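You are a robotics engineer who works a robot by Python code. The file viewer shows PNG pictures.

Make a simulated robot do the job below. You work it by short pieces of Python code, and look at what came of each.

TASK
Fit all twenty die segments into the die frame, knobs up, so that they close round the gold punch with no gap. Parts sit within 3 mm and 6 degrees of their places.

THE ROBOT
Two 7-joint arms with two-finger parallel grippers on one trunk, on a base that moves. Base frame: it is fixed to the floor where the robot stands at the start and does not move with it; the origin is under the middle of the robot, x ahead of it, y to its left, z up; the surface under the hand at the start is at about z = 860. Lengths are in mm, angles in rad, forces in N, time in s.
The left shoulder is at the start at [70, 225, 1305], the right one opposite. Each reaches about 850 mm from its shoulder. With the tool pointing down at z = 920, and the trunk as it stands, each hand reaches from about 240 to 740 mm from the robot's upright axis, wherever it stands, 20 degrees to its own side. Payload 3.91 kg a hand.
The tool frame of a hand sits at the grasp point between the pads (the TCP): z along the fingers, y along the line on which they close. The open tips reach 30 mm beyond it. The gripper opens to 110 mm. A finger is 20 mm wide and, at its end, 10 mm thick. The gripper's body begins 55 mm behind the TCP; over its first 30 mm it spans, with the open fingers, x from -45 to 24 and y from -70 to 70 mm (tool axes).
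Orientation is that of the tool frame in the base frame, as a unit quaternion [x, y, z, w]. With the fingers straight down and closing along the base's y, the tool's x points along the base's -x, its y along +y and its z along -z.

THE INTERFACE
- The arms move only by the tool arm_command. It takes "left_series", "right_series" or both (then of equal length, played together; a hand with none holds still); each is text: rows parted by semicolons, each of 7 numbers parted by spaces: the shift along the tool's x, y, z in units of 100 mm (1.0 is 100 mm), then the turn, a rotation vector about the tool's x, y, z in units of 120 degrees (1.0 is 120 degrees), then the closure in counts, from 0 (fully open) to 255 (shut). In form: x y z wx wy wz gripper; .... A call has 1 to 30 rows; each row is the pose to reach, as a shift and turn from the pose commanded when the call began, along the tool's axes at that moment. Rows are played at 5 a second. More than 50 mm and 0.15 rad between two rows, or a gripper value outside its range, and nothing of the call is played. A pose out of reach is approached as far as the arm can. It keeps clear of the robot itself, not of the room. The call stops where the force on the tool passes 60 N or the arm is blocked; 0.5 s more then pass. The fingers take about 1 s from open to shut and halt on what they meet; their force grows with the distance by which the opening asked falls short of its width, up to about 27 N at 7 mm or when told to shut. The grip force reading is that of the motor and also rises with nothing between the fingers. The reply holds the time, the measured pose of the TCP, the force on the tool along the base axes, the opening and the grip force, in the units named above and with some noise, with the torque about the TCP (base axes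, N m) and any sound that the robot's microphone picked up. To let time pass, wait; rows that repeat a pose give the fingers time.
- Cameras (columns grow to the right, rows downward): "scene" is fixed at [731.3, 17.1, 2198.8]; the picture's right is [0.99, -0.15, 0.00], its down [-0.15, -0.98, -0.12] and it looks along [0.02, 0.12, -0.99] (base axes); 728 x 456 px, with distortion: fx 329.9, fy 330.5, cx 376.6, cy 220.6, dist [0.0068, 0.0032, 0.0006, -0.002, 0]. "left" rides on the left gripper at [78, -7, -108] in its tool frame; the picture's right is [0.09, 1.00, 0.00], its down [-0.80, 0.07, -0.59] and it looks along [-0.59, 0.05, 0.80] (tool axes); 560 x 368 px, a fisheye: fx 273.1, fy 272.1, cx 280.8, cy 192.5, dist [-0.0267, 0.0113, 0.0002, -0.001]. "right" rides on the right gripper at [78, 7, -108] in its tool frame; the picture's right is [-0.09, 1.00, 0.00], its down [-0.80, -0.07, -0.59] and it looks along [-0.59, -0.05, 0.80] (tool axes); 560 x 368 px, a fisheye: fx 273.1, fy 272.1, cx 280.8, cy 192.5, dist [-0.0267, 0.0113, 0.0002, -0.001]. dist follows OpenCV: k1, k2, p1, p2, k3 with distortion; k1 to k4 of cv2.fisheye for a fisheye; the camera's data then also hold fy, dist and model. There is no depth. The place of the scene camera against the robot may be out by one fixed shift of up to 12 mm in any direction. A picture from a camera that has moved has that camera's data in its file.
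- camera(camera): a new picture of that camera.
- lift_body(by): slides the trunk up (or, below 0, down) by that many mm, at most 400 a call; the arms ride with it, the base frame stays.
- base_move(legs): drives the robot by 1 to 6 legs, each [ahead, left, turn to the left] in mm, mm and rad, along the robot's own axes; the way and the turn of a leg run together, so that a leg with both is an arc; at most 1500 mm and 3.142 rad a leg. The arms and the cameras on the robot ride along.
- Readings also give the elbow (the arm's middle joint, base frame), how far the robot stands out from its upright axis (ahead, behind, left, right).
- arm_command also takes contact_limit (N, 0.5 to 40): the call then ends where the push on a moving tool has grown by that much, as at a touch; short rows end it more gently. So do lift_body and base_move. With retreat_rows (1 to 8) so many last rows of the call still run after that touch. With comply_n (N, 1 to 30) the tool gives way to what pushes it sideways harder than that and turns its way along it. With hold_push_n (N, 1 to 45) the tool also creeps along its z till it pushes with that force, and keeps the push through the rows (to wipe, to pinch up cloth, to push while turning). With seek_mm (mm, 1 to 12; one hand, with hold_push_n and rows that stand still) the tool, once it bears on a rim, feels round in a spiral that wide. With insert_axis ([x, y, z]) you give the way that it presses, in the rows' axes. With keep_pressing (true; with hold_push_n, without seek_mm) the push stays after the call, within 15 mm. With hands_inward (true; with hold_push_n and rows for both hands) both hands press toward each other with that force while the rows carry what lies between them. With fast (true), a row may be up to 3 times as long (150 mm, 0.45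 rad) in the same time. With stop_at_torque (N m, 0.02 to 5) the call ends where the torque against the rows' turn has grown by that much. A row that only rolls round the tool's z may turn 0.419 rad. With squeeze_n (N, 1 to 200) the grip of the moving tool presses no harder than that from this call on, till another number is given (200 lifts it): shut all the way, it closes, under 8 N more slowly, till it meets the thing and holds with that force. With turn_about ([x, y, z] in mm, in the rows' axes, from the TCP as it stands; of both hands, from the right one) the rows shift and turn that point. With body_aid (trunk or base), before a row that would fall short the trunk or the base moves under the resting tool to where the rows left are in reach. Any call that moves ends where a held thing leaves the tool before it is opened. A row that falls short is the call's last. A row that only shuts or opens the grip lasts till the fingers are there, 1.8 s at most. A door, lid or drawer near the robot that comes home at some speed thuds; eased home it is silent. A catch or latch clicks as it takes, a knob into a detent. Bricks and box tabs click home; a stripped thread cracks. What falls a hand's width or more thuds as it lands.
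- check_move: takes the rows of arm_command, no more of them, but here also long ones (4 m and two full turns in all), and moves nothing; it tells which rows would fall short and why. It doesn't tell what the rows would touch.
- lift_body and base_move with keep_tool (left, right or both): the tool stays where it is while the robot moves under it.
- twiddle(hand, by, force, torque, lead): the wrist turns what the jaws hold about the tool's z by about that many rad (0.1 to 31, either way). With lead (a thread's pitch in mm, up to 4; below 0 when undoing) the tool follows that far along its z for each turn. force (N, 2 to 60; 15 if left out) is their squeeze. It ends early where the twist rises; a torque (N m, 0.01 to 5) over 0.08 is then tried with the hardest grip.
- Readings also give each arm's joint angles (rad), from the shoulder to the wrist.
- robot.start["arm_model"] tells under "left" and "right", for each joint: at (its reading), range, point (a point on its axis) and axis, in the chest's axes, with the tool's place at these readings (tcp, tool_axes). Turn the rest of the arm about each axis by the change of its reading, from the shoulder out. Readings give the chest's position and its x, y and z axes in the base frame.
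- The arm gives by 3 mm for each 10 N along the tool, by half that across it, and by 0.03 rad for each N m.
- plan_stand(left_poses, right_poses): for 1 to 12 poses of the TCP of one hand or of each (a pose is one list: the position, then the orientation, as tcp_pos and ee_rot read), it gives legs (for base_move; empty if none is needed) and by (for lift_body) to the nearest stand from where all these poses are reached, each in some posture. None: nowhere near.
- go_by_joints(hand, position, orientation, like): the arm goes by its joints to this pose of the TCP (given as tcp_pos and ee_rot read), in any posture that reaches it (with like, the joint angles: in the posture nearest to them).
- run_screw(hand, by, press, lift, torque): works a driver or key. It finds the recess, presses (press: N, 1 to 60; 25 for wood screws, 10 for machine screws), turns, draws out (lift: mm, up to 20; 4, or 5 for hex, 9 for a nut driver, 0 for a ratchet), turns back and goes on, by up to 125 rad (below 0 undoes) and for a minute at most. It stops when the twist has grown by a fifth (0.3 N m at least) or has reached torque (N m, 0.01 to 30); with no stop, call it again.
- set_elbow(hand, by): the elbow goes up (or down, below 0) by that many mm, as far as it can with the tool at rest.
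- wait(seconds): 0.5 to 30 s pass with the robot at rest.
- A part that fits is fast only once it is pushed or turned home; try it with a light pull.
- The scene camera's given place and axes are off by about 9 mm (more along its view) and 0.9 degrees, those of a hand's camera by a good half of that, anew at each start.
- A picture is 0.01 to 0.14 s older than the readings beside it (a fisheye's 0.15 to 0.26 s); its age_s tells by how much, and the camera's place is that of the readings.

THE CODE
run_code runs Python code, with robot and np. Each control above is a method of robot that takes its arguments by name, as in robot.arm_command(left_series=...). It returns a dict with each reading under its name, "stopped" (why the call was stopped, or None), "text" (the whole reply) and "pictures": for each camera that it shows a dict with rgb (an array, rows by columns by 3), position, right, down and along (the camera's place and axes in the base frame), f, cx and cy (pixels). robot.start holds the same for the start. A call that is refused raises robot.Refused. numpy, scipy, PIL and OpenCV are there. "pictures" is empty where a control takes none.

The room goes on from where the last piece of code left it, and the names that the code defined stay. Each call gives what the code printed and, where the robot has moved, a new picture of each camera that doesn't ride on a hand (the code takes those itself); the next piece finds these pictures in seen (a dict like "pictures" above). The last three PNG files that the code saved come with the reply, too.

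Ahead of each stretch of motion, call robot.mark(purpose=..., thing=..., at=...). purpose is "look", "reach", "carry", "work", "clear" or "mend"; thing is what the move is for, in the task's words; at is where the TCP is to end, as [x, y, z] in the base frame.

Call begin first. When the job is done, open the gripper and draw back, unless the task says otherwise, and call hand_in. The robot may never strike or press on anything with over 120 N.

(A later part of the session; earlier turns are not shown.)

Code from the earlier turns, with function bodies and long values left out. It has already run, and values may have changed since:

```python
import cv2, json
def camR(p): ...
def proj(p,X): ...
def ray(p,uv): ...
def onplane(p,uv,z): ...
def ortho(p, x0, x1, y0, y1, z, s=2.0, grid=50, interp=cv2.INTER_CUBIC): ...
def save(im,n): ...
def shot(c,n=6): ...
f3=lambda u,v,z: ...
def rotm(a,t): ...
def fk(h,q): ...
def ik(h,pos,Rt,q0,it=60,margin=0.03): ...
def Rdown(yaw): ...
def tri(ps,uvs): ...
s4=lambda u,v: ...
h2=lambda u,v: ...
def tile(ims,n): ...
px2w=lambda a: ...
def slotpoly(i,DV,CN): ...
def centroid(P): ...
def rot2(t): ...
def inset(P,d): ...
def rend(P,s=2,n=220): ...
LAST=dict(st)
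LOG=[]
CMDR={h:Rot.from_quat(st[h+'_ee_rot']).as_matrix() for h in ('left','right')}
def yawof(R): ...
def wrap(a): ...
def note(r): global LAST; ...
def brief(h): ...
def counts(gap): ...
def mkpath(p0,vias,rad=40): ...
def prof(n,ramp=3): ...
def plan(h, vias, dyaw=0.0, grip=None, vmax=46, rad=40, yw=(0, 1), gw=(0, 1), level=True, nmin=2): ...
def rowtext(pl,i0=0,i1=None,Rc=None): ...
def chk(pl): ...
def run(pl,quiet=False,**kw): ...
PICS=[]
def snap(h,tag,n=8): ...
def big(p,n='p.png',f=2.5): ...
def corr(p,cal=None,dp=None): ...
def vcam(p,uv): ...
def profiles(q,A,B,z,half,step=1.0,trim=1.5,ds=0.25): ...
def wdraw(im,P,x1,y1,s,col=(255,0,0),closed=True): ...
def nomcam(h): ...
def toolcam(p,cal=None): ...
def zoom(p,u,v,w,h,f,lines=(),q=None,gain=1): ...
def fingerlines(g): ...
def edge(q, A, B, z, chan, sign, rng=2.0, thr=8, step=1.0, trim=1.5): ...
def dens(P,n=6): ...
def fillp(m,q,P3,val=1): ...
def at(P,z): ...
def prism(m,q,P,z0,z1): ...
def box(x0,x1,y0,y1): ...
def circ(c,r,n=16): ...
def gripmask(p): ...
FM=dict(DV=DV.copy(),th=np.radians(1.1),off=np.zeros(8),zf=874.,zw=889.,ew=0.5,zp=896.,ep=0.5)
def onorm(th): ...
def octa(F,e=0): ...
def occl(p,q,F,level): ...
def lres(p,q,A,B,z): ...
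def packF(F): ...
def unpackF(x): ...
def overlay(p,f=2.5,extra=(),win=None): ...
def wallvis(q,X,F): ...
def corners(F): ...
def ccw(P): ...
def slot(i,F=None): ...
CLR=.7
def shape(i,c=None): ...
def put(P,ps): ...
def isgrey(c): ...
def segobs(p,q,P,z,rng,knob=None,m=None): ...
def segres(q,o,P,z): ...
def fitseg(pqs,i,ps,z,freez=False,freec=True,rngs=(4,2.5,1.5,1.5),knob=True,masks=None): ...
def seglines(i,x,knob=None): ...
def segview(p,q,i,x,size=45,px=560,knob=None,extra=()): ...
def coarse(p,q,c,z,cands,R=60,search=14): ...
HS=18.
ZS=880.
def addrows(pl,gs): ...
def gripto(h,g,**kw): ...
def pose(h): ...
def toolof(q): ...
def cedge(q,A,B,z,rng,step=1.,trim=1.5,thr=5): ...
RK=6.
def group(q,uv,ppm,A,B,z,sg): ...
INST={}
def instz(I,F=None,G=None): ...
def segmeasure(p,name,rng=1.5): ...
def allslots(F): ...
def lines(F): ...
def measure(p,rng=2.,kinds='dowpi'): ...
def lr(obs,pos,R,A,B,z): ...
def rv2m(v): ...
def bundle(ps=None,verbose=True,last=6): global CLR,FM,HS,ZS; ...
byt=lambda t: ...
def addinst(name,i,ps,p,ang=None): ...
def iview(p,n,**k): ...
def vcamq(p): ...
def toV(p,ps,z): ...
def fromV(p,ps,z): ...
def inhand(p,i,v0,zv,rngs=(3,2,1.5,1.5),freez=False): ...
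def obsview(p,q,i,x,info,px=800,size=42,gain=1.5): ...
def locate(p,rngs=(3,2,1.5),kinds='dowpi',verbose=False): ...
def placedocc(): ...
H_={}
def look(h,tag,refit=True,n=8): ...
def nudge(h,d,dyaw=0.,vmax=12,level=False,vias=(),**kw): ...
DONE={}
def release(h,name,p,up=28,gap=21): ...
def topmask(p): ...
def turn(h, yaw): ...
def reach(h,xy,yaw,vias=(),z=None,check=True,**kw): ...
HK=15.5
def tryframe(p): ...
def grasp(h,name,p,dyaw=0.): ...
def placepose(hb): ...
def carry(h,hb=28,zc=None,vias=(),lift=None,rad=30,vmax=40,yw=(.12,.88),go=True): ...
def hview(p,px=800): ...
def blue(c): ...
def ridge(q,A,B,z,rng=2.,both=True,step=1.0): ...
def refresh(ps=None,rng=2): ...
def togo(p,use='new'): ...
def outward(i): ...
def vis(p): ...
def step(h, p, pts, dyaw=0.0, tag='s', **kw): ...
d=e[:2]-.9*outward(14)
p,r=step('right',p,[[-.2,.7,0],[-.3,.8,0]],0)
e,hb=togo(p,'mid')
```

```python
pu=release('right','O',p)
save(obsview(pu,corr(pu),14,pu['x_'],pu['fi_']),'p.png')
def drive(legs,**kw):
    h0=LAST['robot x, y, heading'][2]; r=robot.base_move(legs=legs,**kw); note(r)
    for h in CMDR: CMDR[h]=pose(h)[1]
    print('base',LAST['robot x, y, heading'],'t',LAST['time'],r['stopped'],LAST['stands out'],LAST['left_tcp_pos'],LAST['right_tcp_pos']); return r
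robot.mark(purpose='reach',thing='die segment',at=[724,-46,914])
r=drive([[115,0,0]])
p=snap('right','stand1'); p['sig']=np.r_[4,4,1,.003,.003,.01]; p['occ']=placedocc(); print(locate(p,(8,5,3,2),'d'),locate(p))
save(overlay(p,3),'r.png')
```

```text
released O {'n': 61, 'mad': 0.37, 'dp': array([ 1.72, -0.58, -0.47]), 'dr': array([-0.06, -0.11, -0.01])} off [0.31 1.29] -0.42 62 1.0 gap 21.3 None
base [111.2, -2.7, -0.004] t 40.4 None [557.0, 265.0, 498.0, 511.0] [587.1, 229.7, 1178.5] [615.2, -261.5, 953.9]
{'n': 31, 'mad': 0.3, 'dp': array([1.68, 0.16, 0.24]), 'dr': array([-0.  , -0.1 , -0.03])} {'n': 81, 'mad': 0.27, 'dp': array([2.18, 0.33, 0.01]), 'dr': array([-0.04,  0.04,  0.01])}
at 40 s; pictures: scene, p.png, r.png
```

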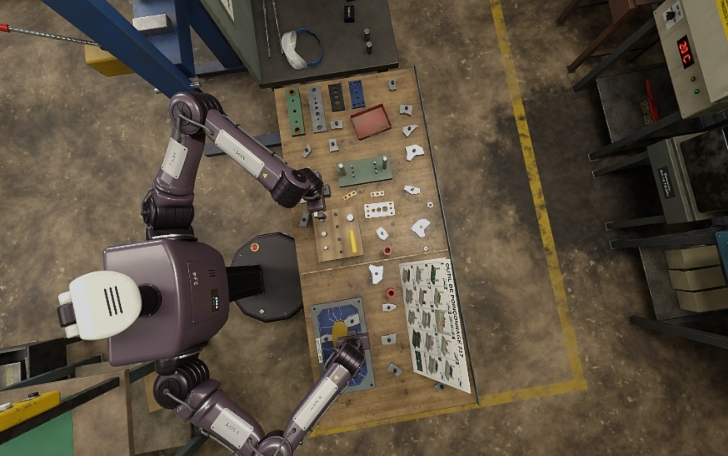

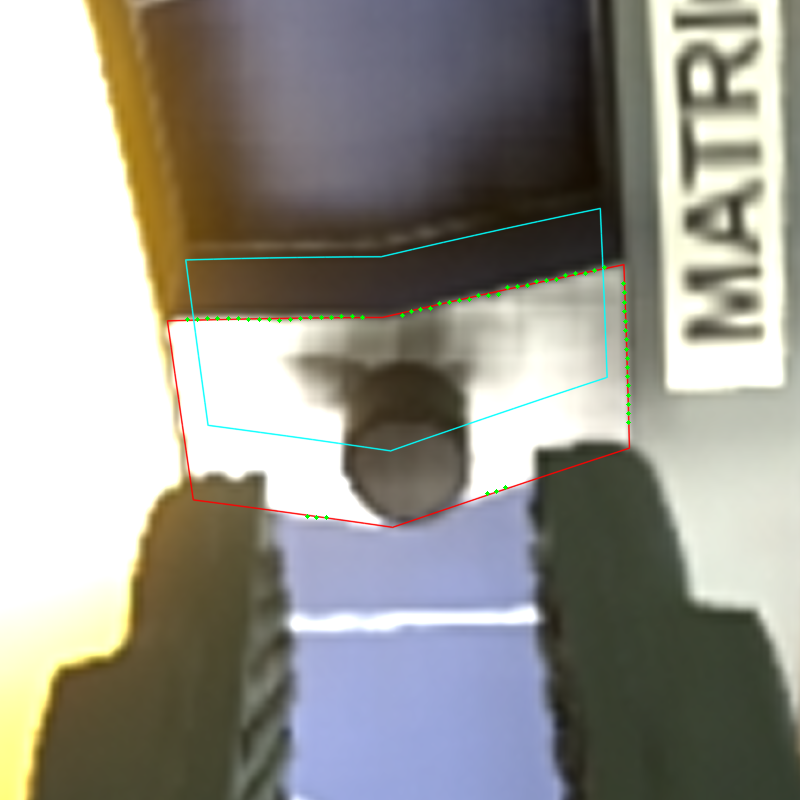

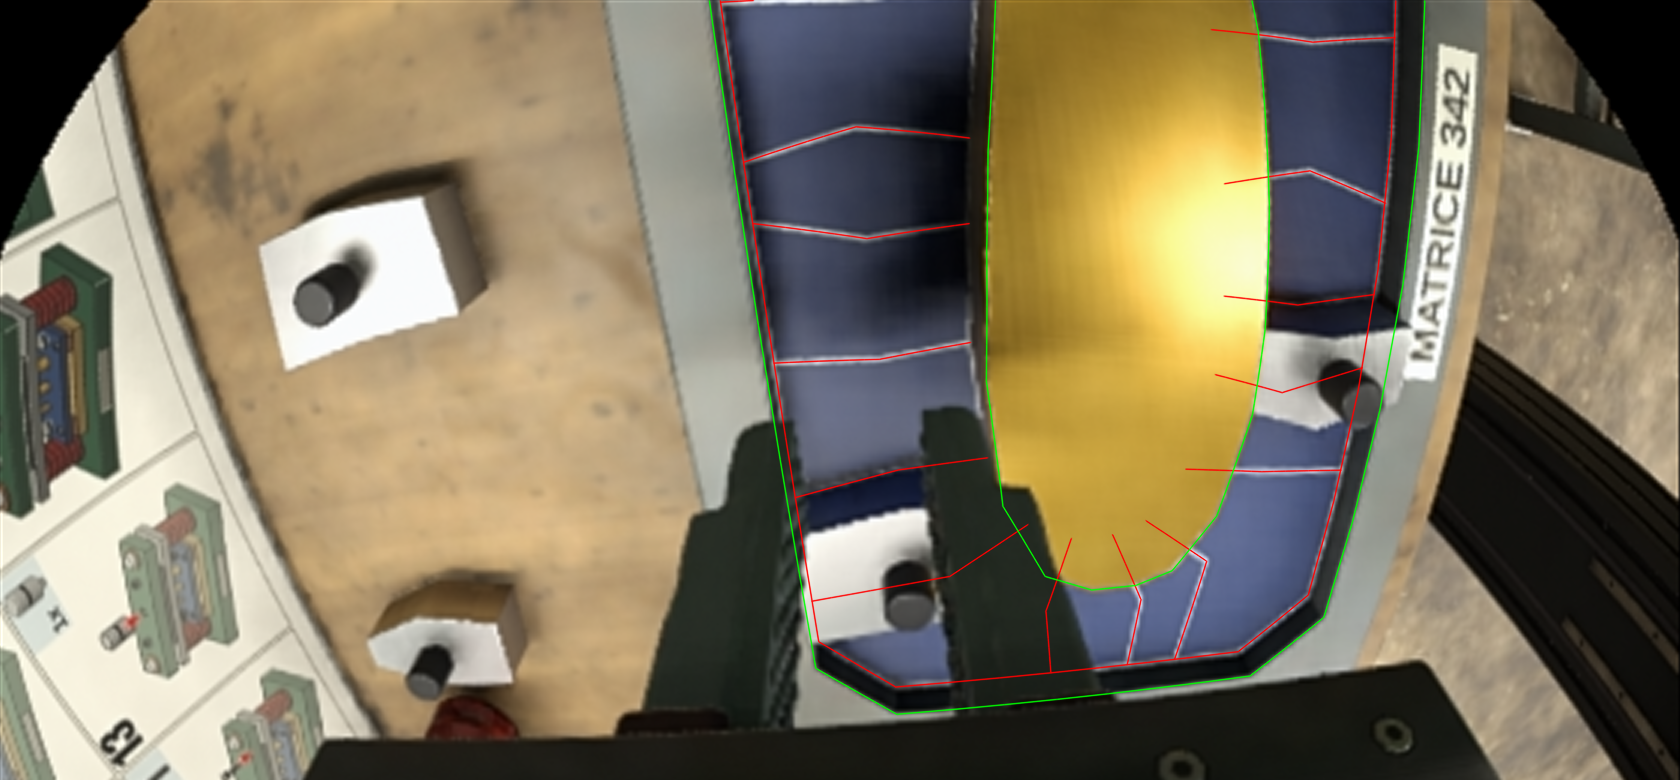

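```python
def addplaced(p):
    q=corr(p)
    for n,I in INST.items():
        if I['where']=='frame' and not I.get('old'):
            v=(np.r_[I['pose'][:2],FM['zf']+HS]-q['position'])
            if np.linalg.norm(v)<260 and v@q['along']>.6*np.linalg.norm(v): segmeasure(p,n,1.5)
def offsets():
    print({I['slot']:(*(I['pose'][:2]-centroid(slot(I['slot']))).round(1).tolist(),round(float(np.degrees(wrap(I['pose'][2]))),1)) for n,I in INST.items() if I['where']=='frame' and not I.get('old')})
def segmeasure(p,name,rng=1.5):
    I=INST[name]; q=corr(p); z=instz(I); P=put(shape(I['slot']),I['pose']); m=topmask(p) if I['where']=='frame' else gripmask(p)
    o=segobs(p,q,P,z,rng,I['pose'][:2],m); obs=[]
    for e in range(len(P)):
        k=o[:,0]==e
        obs+=[(e,vc,w) for vc,w in group(q,o[k,1:3],o[k,3],P[e],P[(e+1)%len(P)],z,.4)]
    p.setdefault('sobs',{})[name]=(np.array([a[0] for a in obs],int),np.array([a[1] for a in obs]).reshape(-1,3),np.array([a[2] for a in obs]))
    return len(obs)
INST['fO']['pose']=pu['x_'][:3].copy(); p['sig']=np.r_[1.5,1.5,1,.0015,.0015,.002]
addplaced(pu); addplaced(p); segmeasure(p,'R',2); segmeasure(p,'Q',2); bundle(last=2); offsets()
reach('right',INST['P']['pose'],10,vias=[[660,-150,975]],rad=60)
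p=snap('right','preP'); print(tryframe(p)); x=addinst('P',list(range(20)),INST['P']['pose'],p)
save(iview(p,'P',px=700,size=55),'p.png'); big(p,'r.png',2)
```

```text
{'zf': 871.1, 'zw': 882.26, 'ew': 0.7, 'zp': 894.57, 'ep': -0.03} sd [0.52 0.51 0.05 0.52 0.07] {'ZS': 878.46, 'HS': 19.45, 'CLR': 0.34} [0.54 0.12 0.04] maxsd DV 2.54
left [ 2.24 -0.96 -1.88] [-0.09  0.06  0.18] sd [1.21 1.09 0.76] [0.38 0.38 0.22]
right [-3.05 -0.06  9.29] [-0.71 -0.25  0.34] sd [0.25 0.25 0.48] [0.03 0.06 0.07]
  upO right 79 mad 0.17 [ 1.52 -0.54 -0.76] [-0.03 -0.11 -0.01]
  stand1 right 123 mad 0.22 [ 1.78  0.27 -0.13] [-0.01 -0.02 -0.02]
{0: (0.1, -0.4, -0.1), 14: (0.2, 1.3, -0.5)}
t=44.0 right pos=[728.56294233 -47.11228918 958.98612478] yaw=10.1 tilt=[ 0.23 -0.31] gap=34.2 gf=0.0 F=[-0.3, 0.0, -0.6] q=[1.539, -0.033, -1.915, 0.682, -1.321, 0.234, 2.147] elbow=[482.3, -199.0, 1286.1] stopped=None
None
P [(3003, 9, 78), (2948, 16, 168), (2902, 19, 258), (2361, 6, 321)] [726.19 -48.07   1.34 878.46   1.19] 144 0.23 0.87
at 44 s; pictures: scene, p.png, r.png
```

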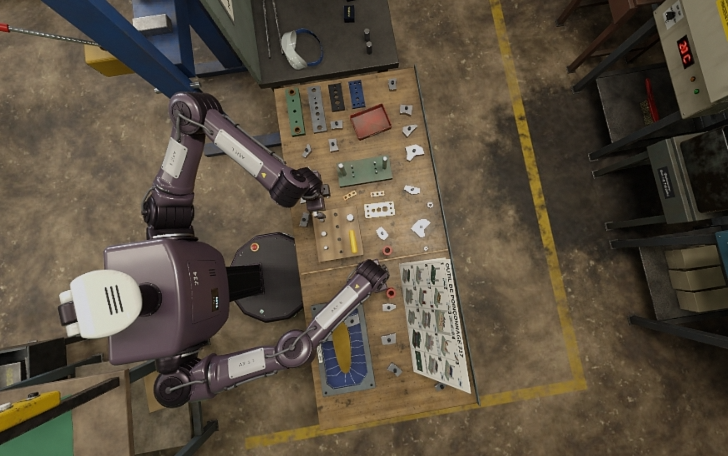

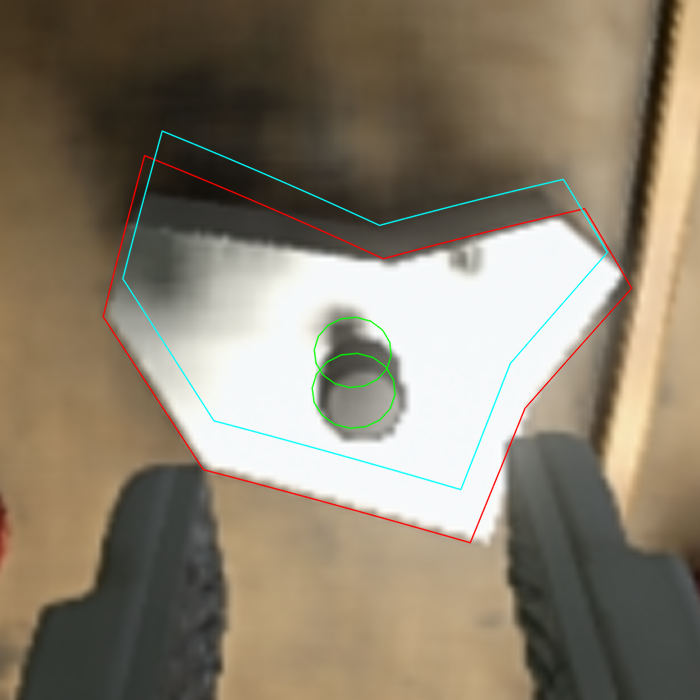

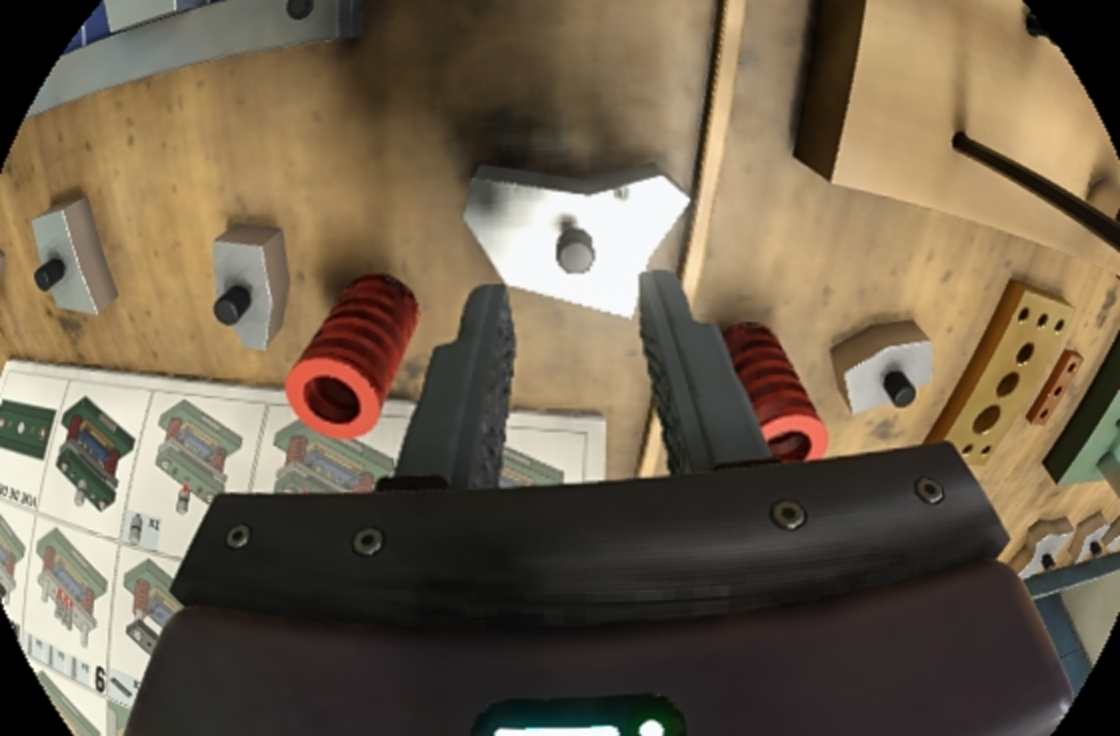

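```python
def perim(p,q,i,x):
    P=put(shape(i),x); m=gripmask(p); prism(m,q,circ(x[:2],RK+.5),x[3],x[3]+HK+1); m=cv2.dilate(m,np.ones((5,5))); n=0
    for a,b in zip(P,np.roll(P,-1,0)):
        L=np.linalg.norm(b-a); k=max(int(L-3),1); uv=proj(q,at(a+(b-a)*((1.5+(np.arange(k)+.5)*(L-3)/k)/L)[:,None],x[3]))
        ok=(uv[:,0]>3)&(uv[:,0]<556)&(uv[:,1]>3)&(uv[:,1]<364); uv=uv[ok]
        n+=(m[uv[:,1].round().astype(int),uv[:,0].round().astype(int)]==0).sum()
    return n
def identify(name,c,p,cands=None,top=10,search=18):
    q=corr(p); cands=[i for i in range(20) if i not in DONE] if cands is None else cands
    o=coarse(p,q,c,ZS,cands,search=search); res=[]
    for sc,i,ps in o[:top]:
        try: x,fi=fitseg([(p,q)],i,ps,ZS,freec=False)
        except Exception: continue
        x[4]=CLR; ob=fi['O'][0]; r=segres(q,ob,put(shape(i),x),ZS)*ob[:,3]
        res.append(((np.abs(r)<.8).sum()/max(perim(p,q,i,x),1),i,x,sc,fi['mad']))
    res.sort(key=lambda a:-a[0]); print(name,[(round(float(a[0]),2),a[1],int(np.degrees(a[2][2])),round(a[3]),round(a[4],2)) for a in res[:5]],res[0][2][:2].round(1))
    s,i,x=res[0][:3]
    if name in INST and (INST[name]['slot']!=i or np.linalg.norm(INST[name]['pose'][:2]-x[:2])>4) and any(name in a.get('sobs',{}) for a in PICS): print('   (differs from earlier)')
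    INST[name]=dict(slot=i,pose=x[:3].copy(),where='table'); return s
s=identify('P',INST['P']['pose'],p); assert INST['P']['slot']==19 and s>.85
ims=[iview(p,'P',px=560,size=55)]
segmeasure(p,'P'); 
for n in 'QR': segmeasure(p,n,2.5)
bundle(last=1)
g=grasp('right','P',p)
def hview(p,px=560,size=50): return obsview(p,vcamq(p),H_['slot'],p['x_'],p['fi_'],px,size)
# nearest way to be placed
for i in(19,18,15): print(i,outward(i).round(2),centroid(slot(i)).round(1))
p,e,hb=carry('right',hb=30,zc=978)
save(np.hstack(ims+[hview(g),hview(p)]),'p.png'); save(overlay(p,3),'r.png')
```

```text
P [(0.98, 19, 257, 2903, 0.19), (0.56, 16, 166, 2950, 0.28), (0.37, 6, 93, 2349, 0.43), (0.21, 6, 323, 2361, 0.42), (0.18, 9, 76, 2999, 0.23)] [728.4 -46.4]
   (differs from earlier)
{'zf': 871.21, 'zw': 882.37, 'ew': 0.7, 'zp': 894.7, 'ep': -0.03} sd [0.51 0.51 0.05 0.51 0.07] {'ZS': 878.61, 'HS': 19.46, 'CLR': 0.33} [0.53 0.12 0.03] maxsd DV 2.54
left [ 2.24 -0.96 -1.88] [-0.09  0.06  0.18] sd [1.21 1.09 0.76] [0.38 0.38 0.22]
right [-2.94 -0.09  8.99] [-0.71 -0.3   0.4 ] sd [0.23 0.25 0.47] [0.03 0.05 0.07]
  preP right 47 mad 0.27 [-1.17  0.39 -0.16] [-0.01  0.04 -0.01]
t=46.1 right pos=[727.14711284 -46.82214945 913.38598299] yaw=10.0 tilt=[ 0.06 -0.01] gap=12.5 gf=27.2 F=[0.7, -0.4, 0.2] q=[1.447, -0.089, -1.955, 0.559, -1.257, 0.239, 2.105] elbow=[478.4, -180.2, 1256.8] stopped=None
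held P slot 19 None z: [-34.77 -36.5  -34.79 -35.03] -> -35.22 v [0.71 0.16] -113.3 before [-0.21  0.76] -113.01 128 0.98
19 [0.39 0.92] [ 593.2 -175.4]
18 [-0.03  1.  ] [ 550.7 -175.1]
15 [-0.98  0.18] [ 499.7 -236. ]
t=50.6 right pos=[ 594.03128831 -174.58085335  954.9436003 ] yaw=113.0 tilt=[-0.2  -0.26] gap=12.5 gf=27.9 F=[0.8, 0.0, -5.0] q=[1.833, 0.578, -2.211, 1.738, -1.054, 0.133, 0.721] elbow=[437.7, -374.4, 1358.3] stopped=None
hovP {'n': 65, 'mad': 0.23, 'dp': array([-2.09, -1.4 ,  0.53]), 'dr': array([0.  , 0.06, 0.06])} | inhand change [0.26 0.01] 0.27 122 0.99 | to go [2.02 0.21] 0.19 bottom over floor 29.61 tilt [-0.26 -0.26]
at 51 s; pictures: scene, p.png, r.png
```

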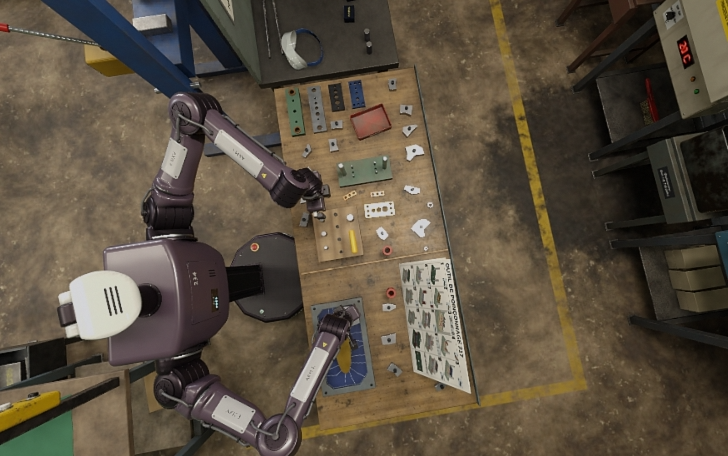

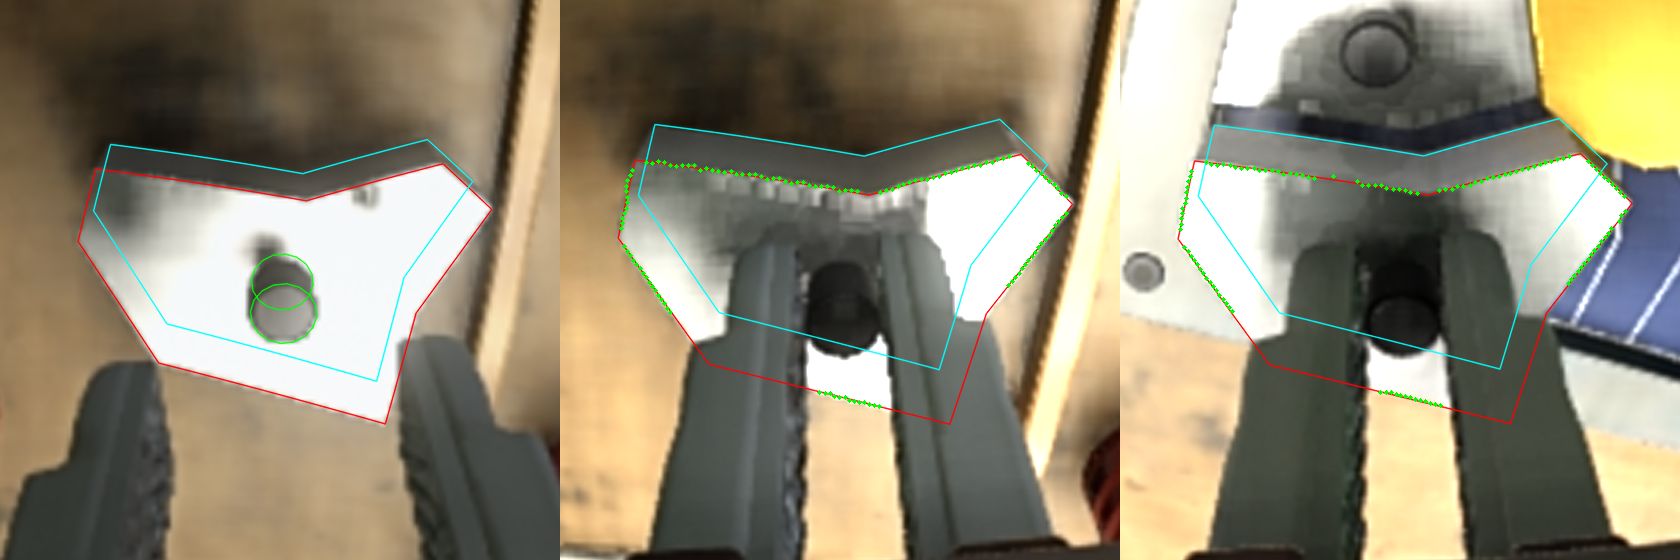

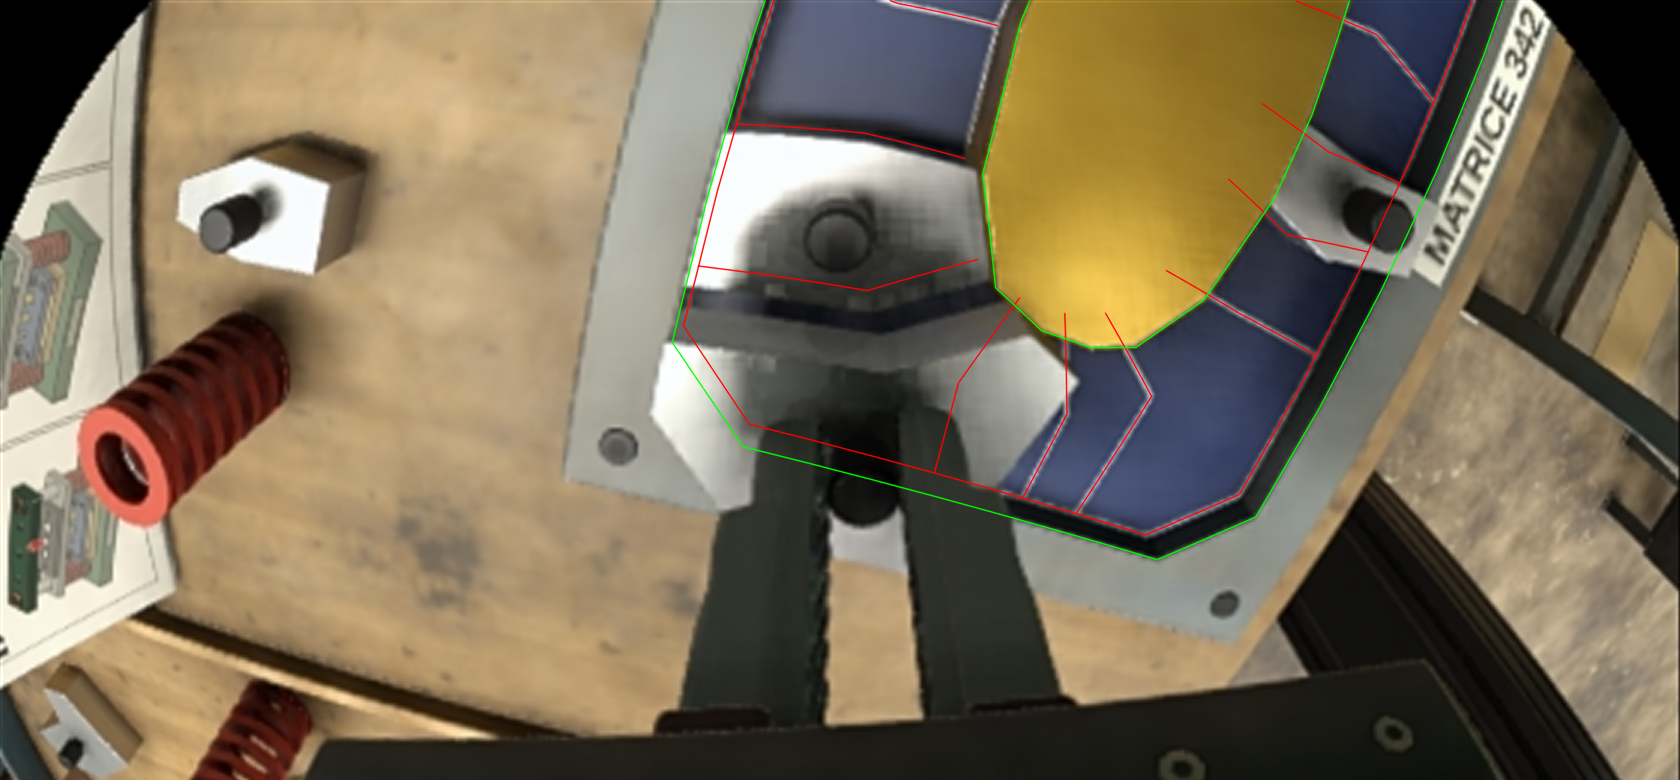

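```python
CC=.42
def constraints(i):
    # rows: (kind, normal, clearance at zero offset)
    P=slot(i); D=FM['DV']; out=[]; c=centroid(P); O=octa(FM,.4)
    nb={I['slot']:I for I in INST.values() if I['where']=='frame' and not I.get('old')}
    for a,b in zip(P,np.roll(P,-1,0)):
        t=(b-a)/np.linalg.norm(b-a); m=np.array([t[1],-t[0]]); mid=(a+b)/2
        dd=lambda k:min(np.linalg.norm(mid-(D[k,0]+D[k,1])/2),np.linalg.norm(mid-(D[k,1]+D[k,2])/2))
        if np.linalg.norm(mid-(D[i,0]+D[(i+1)%20,0])/2)<.5: out.append(('p',m,CC))
        elif dd(i)<1 or dd((i+1)%20)<1:
            j=(i-1)%20 if dd(i)<1 else (i+1)%20
            if j in nb:
                cj=centroid(slot(j)); ps=nb[j]['pose']
                out.append(('n',m,2*CC+min((ps[:2]+rot2(ps[2])@(x-cj)-x)@m for x in(a,b))))
            else: out.append(('f',m,2*CC))
        else: out.append(('w',m,CC))
    return out
def targets(i,margin=1.7,rmax=3.2):
    C=constraints(i); n=outward(i); t=np.array([-n[1],n[0]])
    g=np.stack(np.meshgrid(np.arange(-4,4.01,.1),np.arange(-4,4.01,.1)),-1).reshape(-1,2); g=g[np.linalg.norm(g,axis=1)<=rmax]
    cl=np.min([c-g@m for k,m,c in C if k in'pn'],0); k=np.argmax(np.minimum(cl,margin)-.05*np.linalg.norm(g,axis=1)); dA=g[k]
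    s=np.arange(-2,2.01,.05); G=-CC*n+s[:,None]*t
    room=np.min([np.minimum((c-G@m)/max(abs(t@m),.05),1.2) for k,m,c in C if k=='w']+[np.minimum(c-G@m+.7,1.2) for k,m,c in C if k=='n'],0)
    sB=s[np.argmax(room-.25*np.abs(s))]
    # at the end: towards the placed neighbour, if just one
    pull=sum([m*1. for k,m,c in C if k=='n'],np.zeros(2))-sum([m*1. for k,m,c in C if k=='f'],np.zeros(2))
    kinds={k for k,m,c in C}
    free=np.min([c-G@m for k,m,c in C if k in'nw'],0)
    if 'n' in kinds and 'f' in kinds:
        sg=np.sign(pull@t); ok=(free>.1)&(np.abs(s)<=.9); sF=sg*np.max(sg*s[ok]) if ok.any() else s[np.argmax(free)]
    elif 'n' in kinds: sF=s[np.argmax(np.min([c-G@m for k,m,c in C if k=='n'],0)-.1*np.abs(s))]
    else: sF=0.
    print('slot',i,'A',dA.round(1),'margin',cl[k].round(2),'sB',sB.round(2),'sF',np.round(sF,2),'t',t.round(2),[(k,round(float(c),2)) for k,m,c in C if k=='n'])
    return dA,n,t,sB,sF
def down(d,z0,z1,st=4.8,soft=True):
    n=max(int(np.ceil((z0-z1-(1.2 if soft else 0))/st)),1); zs=list(np.linspace(z0,z1+(1.2 if soft else 0),n+1)[1:])+([z1] if soft else [])
    return [[d[0],d[1],z] for z in zs]
def stageA(h,p,hbA=14.5,**k):
    i=H_['slot']; dA=targets(i,**k)[0]; e,hb=togo(p,'new' if p['fi_']['inl']>.9 and p['fi_']['n']>60 else 'mid'); d=e[:2]+dA
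    rows=[[d[0]*.8,d[1]*.8,-min(1,max(hb-26,0))]]+down(d,-min(1,max(hb-26,0)),hbA-hb)
    return step(h,p,rows,e[2],tag='a',contact_limit=4)
def stageB(h,p,press=.9,sB=None,sF=None):
    i=H_['slot']; dA,n,t,b,f=targets(i); sB=b if sB is None else sB; sF=f if sF is None else sF
    e,hb=togo(p,'new' if p['fi_']['inl']>.9 and p['fi_']['n']>60 else 'mid')
    dB=e[:2]-(CC+press)*n+sB*t; dF=e[:2]-(CC+press*.5)*n+sF*t
    rows=[[*dB,-.3],[*dB,-1.5]]+down(dB,-1.5,7.5-hb,4,False)+[[*dF,4-hb],[*dF,.8-hb],[*dF,-1.2-hb]]
    return step(h,p,rows,e[2] if abs(e[2])>.003 else 0.,tag='b',contact_limit=7)
p,r=stageA('right',p)
e,hb=togo(p)
if not r['stopped'] and 12.5<hb<17:
    p,r=stageB('right',p); togo(p)
save(hview(p,800),'p.png')
```

```text
slot 19 A [0.5 1.2] margin 1.72 sB 0.55 sF -0.5 t [-0.92  0.39] [('n', 1.17), ('n', 1.24)]
to go [ 2.13 -0.02] -0.08 hb 29.61
aP {'n': 69, 'mad': 0.22, 'dp': array([ 0.23,  0.38, -0.26]), 'dr': array([ 0.05, -0.01,  0.09])} | inhand change [0.17 0.02] 0.33 118 0.97 | to go [-1.92 -1.57] 0.23 bottom over floor 14.97 tilt [-0.19 -0.26]
   asked [  2.63   1.18 -15.11] -0.08 got [  3.95   1.78 -14.63] -0.03 F [-0.2, -0.5, -5.7] T [-0.01, 0.01, -0.01] t 52.1 
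to go [-1.84 -1.71] -0.1 hb 14.97
slot 19 A [0.5 1.2] margin 1.72 sB 0.55 sF -0.5 t [-0.92  0.39] [('n', 1.17), ('n', 1.24)]
to go [-1.84 -1.71] -0.1 hb 14.97
bP {'n': 66, 'mad': 0.18, 'dp': array([ 0.68,  0.79, -0.43]), 'dr': array([-0.02, -0.01,  0.03])} | inhand change [ 0.29 -0.13] 0.06 125 1.0 | to go [-0.03  0.16] 0.21 bottom over floor -0.08 tilt [-0.11 -0.16]
   asked [ -1.72  -2.71 -16.17] 0.0 got [ -1.89  -1.73 -15.06] 0.01 F [-0.3, 0.5, -1.2] T [0.08, 0.0, 0.0] t 54.0 
to go [-0.04 -0.16] 0.15 hb -0.08
at 54 s; pictures: scene, p.png
```

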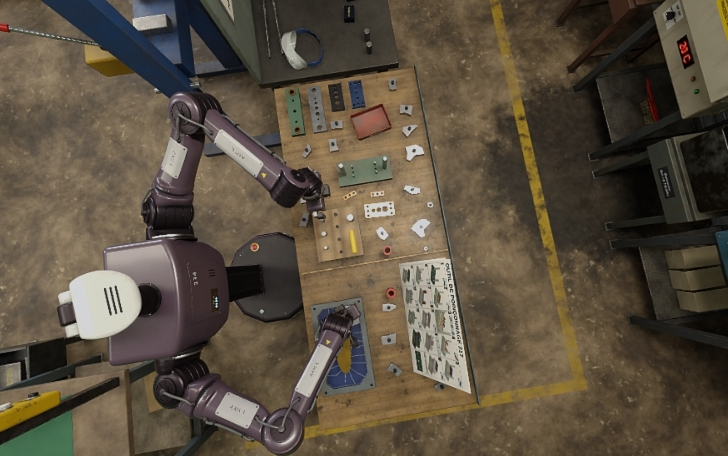

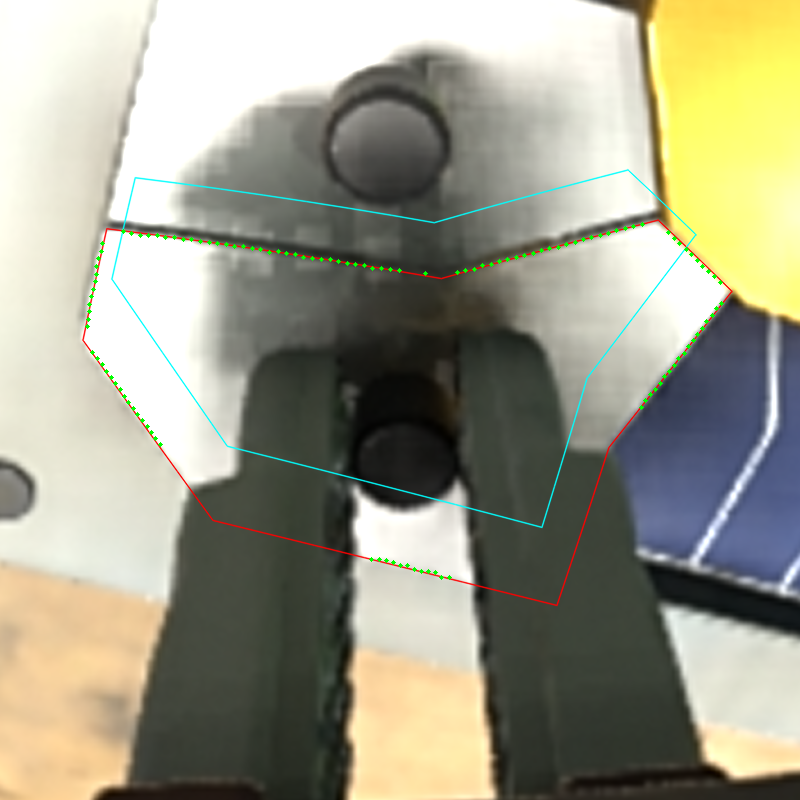

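```python
def finish(h,p):
    H_['v']=p['x_'][:3].copy() if p['fi_']['inl']>.9 else H_['v']; name=H_['name']; i=H_['slot']
    pu=release(h,name,p); addplaced(pu); return pu,obsview(pu,corr(pu),i,pu['x_'],pu['fi_'],560,50)
def atseg(h,name,c,want=None):
    p=snap(h,'pre'+name); info=tryframe(p); s=identify(name,c,p)
    im=iview(p,name,px=560,size=50); save(im,'q.png')
    assert s>.85 and (want is None or INST[name]['slot']==want)
    segmeasure(p,name); return p,im
def seat(h,p):
    p,r=stageA(h,p); e,hb=togo(p)
    if not r['stopped'] and 12.3<hb<17.3: p,r=stageB(h,p); e,hb=togo(p)
    return p,e,hb
pu,im0=finish('right',p)
reach('right',INST['Q']['pose'],82)
p,im1=atseg('right','Q',INST['Q']['pose'],18)
segmeasure(p,'R',2.5); bundle(last=0); offsets()
g=grasp('right','Q',p)
p,e,hb=carry('right',hb=30,zc=980)
save(np.hstack([im0,im1,hview(p)]),'p.png'); save(overlay(p,3),'r.png')
```

```text
released P {'n': 68, 'mad': 0.21, 'dp': array([-1.49,  0.2 , -1.15]), 'dr': array([0.04, 0.  , 0.06])} off [-0.09 -0.18] 0.16 135 1.0 gap 21.5 None
t=58.3 right pos=[ 752.2642004  -181.80036161  958.37304382] yaw=82.3 tilt=[-0.03 -0.24] gap=34.4 gf=0.0 F=[-0.2, -0.2, -0.1] q=[1.637, 0.199, -2.183, 0.81, -1.155, 0.443, 0.82] elbow=[482.0, -268.8, 1315.7] stopped=None
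Q [(0.97, 18, 81, 1138, 0.2), (0.56, 3, 167, 921, 0.26), (0.46, 8, 267, 1097, 0.36), (0.45, 18, 245, 918, 0.36), (0.43, 13, 347, 937, 0.31)] [ 754.6 -183. ]
{'zf': 871.17, 'zw': 882.34, 'ew': 0.69, 'zp': 894.68, 'ep': -0.07} sd [0.5  0.49 0.05 0.49 0.05] {'ZS': 878.5, 'HS': 19.45, 'CLR': 0.36} [0.52 0.11 0.03] maxsd DV 2.54
left [ 2.24 -0.96 -1.88] [-0.09  0.06  0.18] sd [1.21 1.09 0.76] [0.38 0.38 0.22]
right [-2.81 -0.11  9.15] [-0.72 -0.34  0.42] sd [0.22 0.25 0.46] [0.03 0.05 0.06]
  start right 168 mad 0.29 [ 0.38  0.11 -0.04] [ 0.02 -0.03  0.01]
  frame1 right 211 mad 0.37 [ 0.45 -0.06 -0.75] [ 0.09  0.01 -0.06]
  preN right 43 mad 0.3 [ 0.45  0.05 -0.48] [-0.01 -0.    0.02]
  atN right 35 mad 0.36 [-0.15 -0.31  0.52] [-0.    0.   -0.03]
  heldN right 25 mad 0.37 [ 0.18 -0.51  0.48] [-0.01 -0.02 -0.02]
  hovN right 133 mad 0.18 [-0.23 -1.12  1.01] [0.02 0.06 0.01]
  hovN2 right 105 mad 0.2 [-0.91  0.79 -0.27] [0.05 0.   0.08]
  hovN3 right 106 mad 0.23 [ 0.52 -0.09  0.87] [ 0.02 -0.03 -0.01]
  setN right 100 mad 0.19 [0.01 0.33 0.09] [-0.01  0.04  0.02]
  upN right 119 mad 0.22 [-0.87 -0.54 -1.64] [ 0.02  0.03 -0.12]
  preO right 140 mad 0.3 [ 1.33 -0.09 -0.42] [ 0.03  0.   -0.08]
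  heldO right 53 mad 0.24 [ 0.83  0.13 -0.6 ] [0.04 0.01 0.01]
  hovO right 68 mad 0.1 [ 0.22 -0.09 -0.08] [-0.03 -0.02 -0.  ]
  hovO2 right 54 mad 0.09 [-0.96 -1.4   0.43] [-0.05  0.04  0.03]
  hovO3 right 55 mad 0.16 [-0.85  0.73  1.2 ] [-0.01  0.06 -0.03]
  sO right 52 mad 0.11 [0.17 0.39 0.65] [-0.02  0.01 -0.01]
  sO right 52 mad 0.16 [-0.13  1.34  0.68] [-0.    0.03 -0.05]
  sO right 51 mad 0.1 [ 0.42 -0.25 -0.1 ] [0.01 0.01 0.07]
  sO right 49 mad 0.07 [ 0.64 -0.43  0.37] [-0.03 -0.05  0.06]
  upO right 79 mad 0.18 [ 1.55 -0.5  -0.75] [-0.03 -0.11 -0.02]
  stand1 right 123 mad 0.24 [ 1.86  0.11 -0.04] [-0.03 -0.01 -0.03]
  preP right 47 mad 0.31 [-1.06  0.3  -0.19] [-0.01  0.03 -0.01]
  hovP right 65 mad 0.18 [-1.96 -1.45  0.65] [-0.01  0.05  0.05]
  aP right 69 mad 0.19 [ 0.38  0.32 -0.14] [ 0.04 -0.01  0.08]
  bP right 66 mad 0.15 [ 0.85  0.74 -0.31] [-0.03 -0.01  0.01]
  upP right 108 mad 0.27 [-1.41  0.17 -0.9 ] [ 0.03 -0.03  0.06]
  preQ right 52 mad 0.23 [ 0.35  0.82 -0.25] [ 0.02 -0.05 -0.07]
{0: (0.1, -0.4, -0.1), 14: (0.2, 1.2, -0.3), 19: (-0.0, -0.1, 0.1)}
t=60.2 right pos=[ 754.89486071 -183.86396426  913.8726592 ] yaw=82.2 tilt=[0.05 0.27] gap=12.1 gf=27.1 F=[0.9, 0.3, 1.1] q=[1.532, 0.154, -2.21, 0.688, -1.093, 0.456, 0.792] elbow=[482.4, -254.7, 1282.8] stopped=None
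held Q slot 18 None z: [-35.38 -36.5  -35.3  -36.04] -> -35.79 v [1.74 0.12] -0.2 before [0.58 0.47] -0.5 54 1.0
t=64.2 right pos=[ 548.43822076 -177.27843673  955.06020385] yaw=0.0 tilt=[-0.25  0.04] gap=12.5 gf=27.2 F=[-1.0, -0.5, -2.5] q=[1.676, 0.737, -1.984, 1.888, -1.222, -0.03, 2.697] elbow=[415.8, -415.0, 1317.4] stopped=None
hovQ {'n': 152, 'mad': 0.31, 'dp': array([-0.27, -0.12, -0.43]), 'dr': array([-0.01,  0.1 ,  0.13])} | inhand change [ 0.27 -0.14] 0.16 51 0.94 | to go [1.3  2.06] 0.05 bottom over floor 28.08 tilt [-0.34  0.03]
at 64 s; pictures: scene, q.png, p.png, r.png
```

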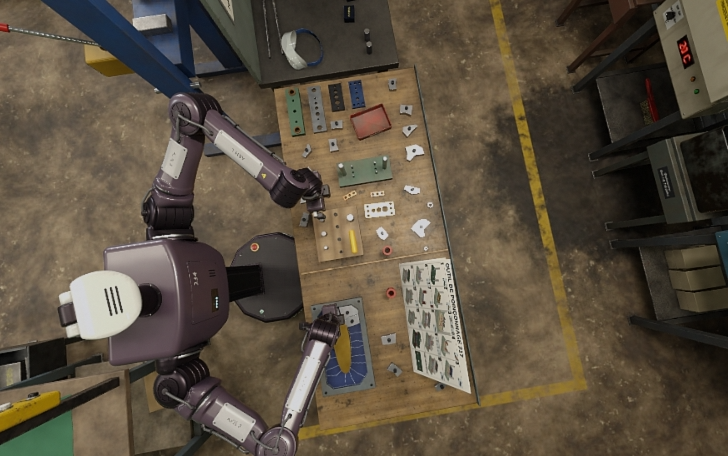

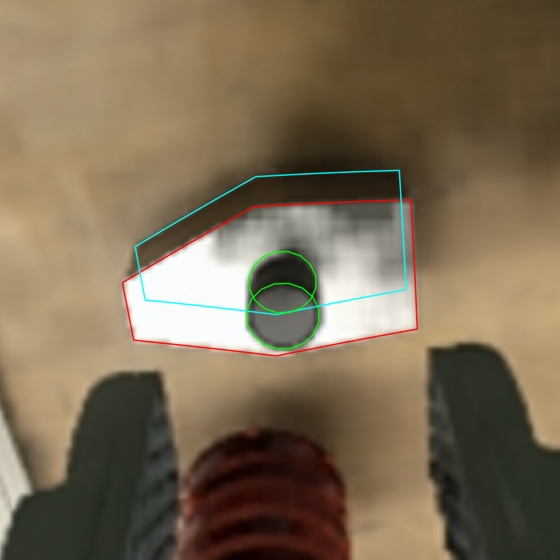

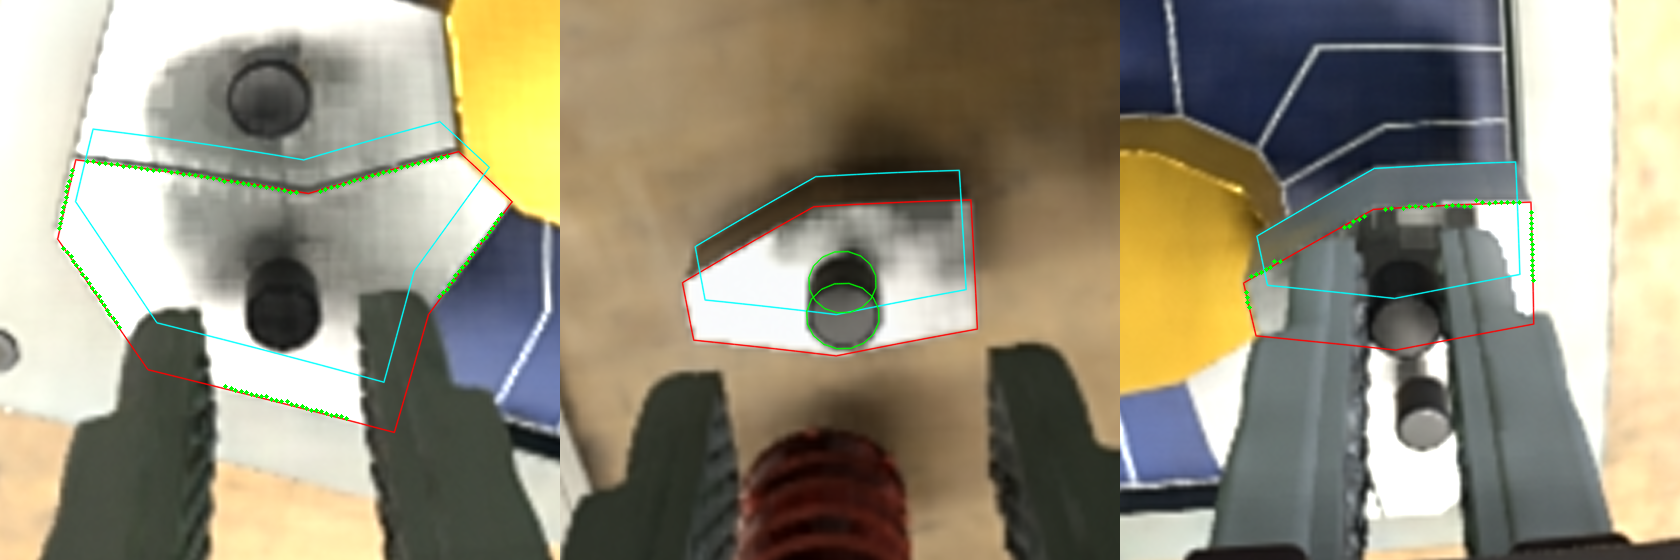

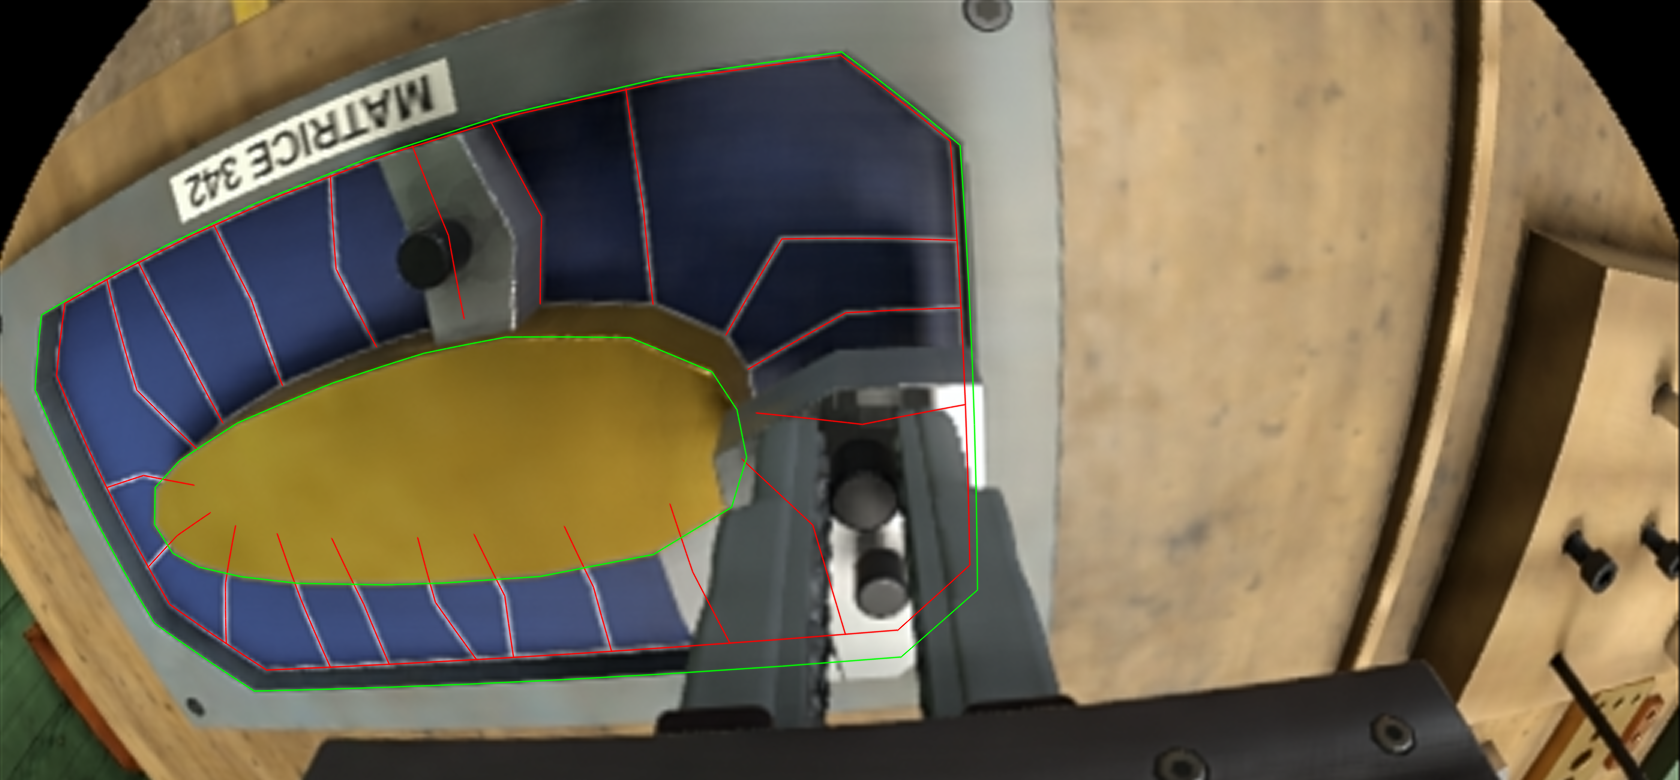

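```python
p,e,hb=seat('right',p)
save(hview(p,800),'p.png')
```

```text
slot 18 A [-1.2  1.3] margin 1.72 sB 0.0 sF -0.65 t [-1.   -0.03] [('n', 0.85), ('n', 0.71)]
to go [1.16 2.13] -0.03 hb 28.08
aQ {'n': 146, 'mad': 0.35, 'dp': array([-0.51, -0.78,  1.45]), 'dr': array([-0.  , -0.02,  0.02])} | inhand change [ 0.26 -0.13] 0.29 52 0.9 | to go [ 1.39 -2.63] 0.0 bottom over floor 17.77 tilt [-0.4   0.06]
   asked [ -0.04   3.43 -13.58] -0.03 got [ -0.09   4.69 -10.31] 0.05 F [0.4, 0.1, -2.6] T [-0.02, -0.01, 0.02] t 65.4 
to go [ 1.13 -2.5 ] -0.29 hb 17.77
at 65 s; pictures: scene, p.png
```

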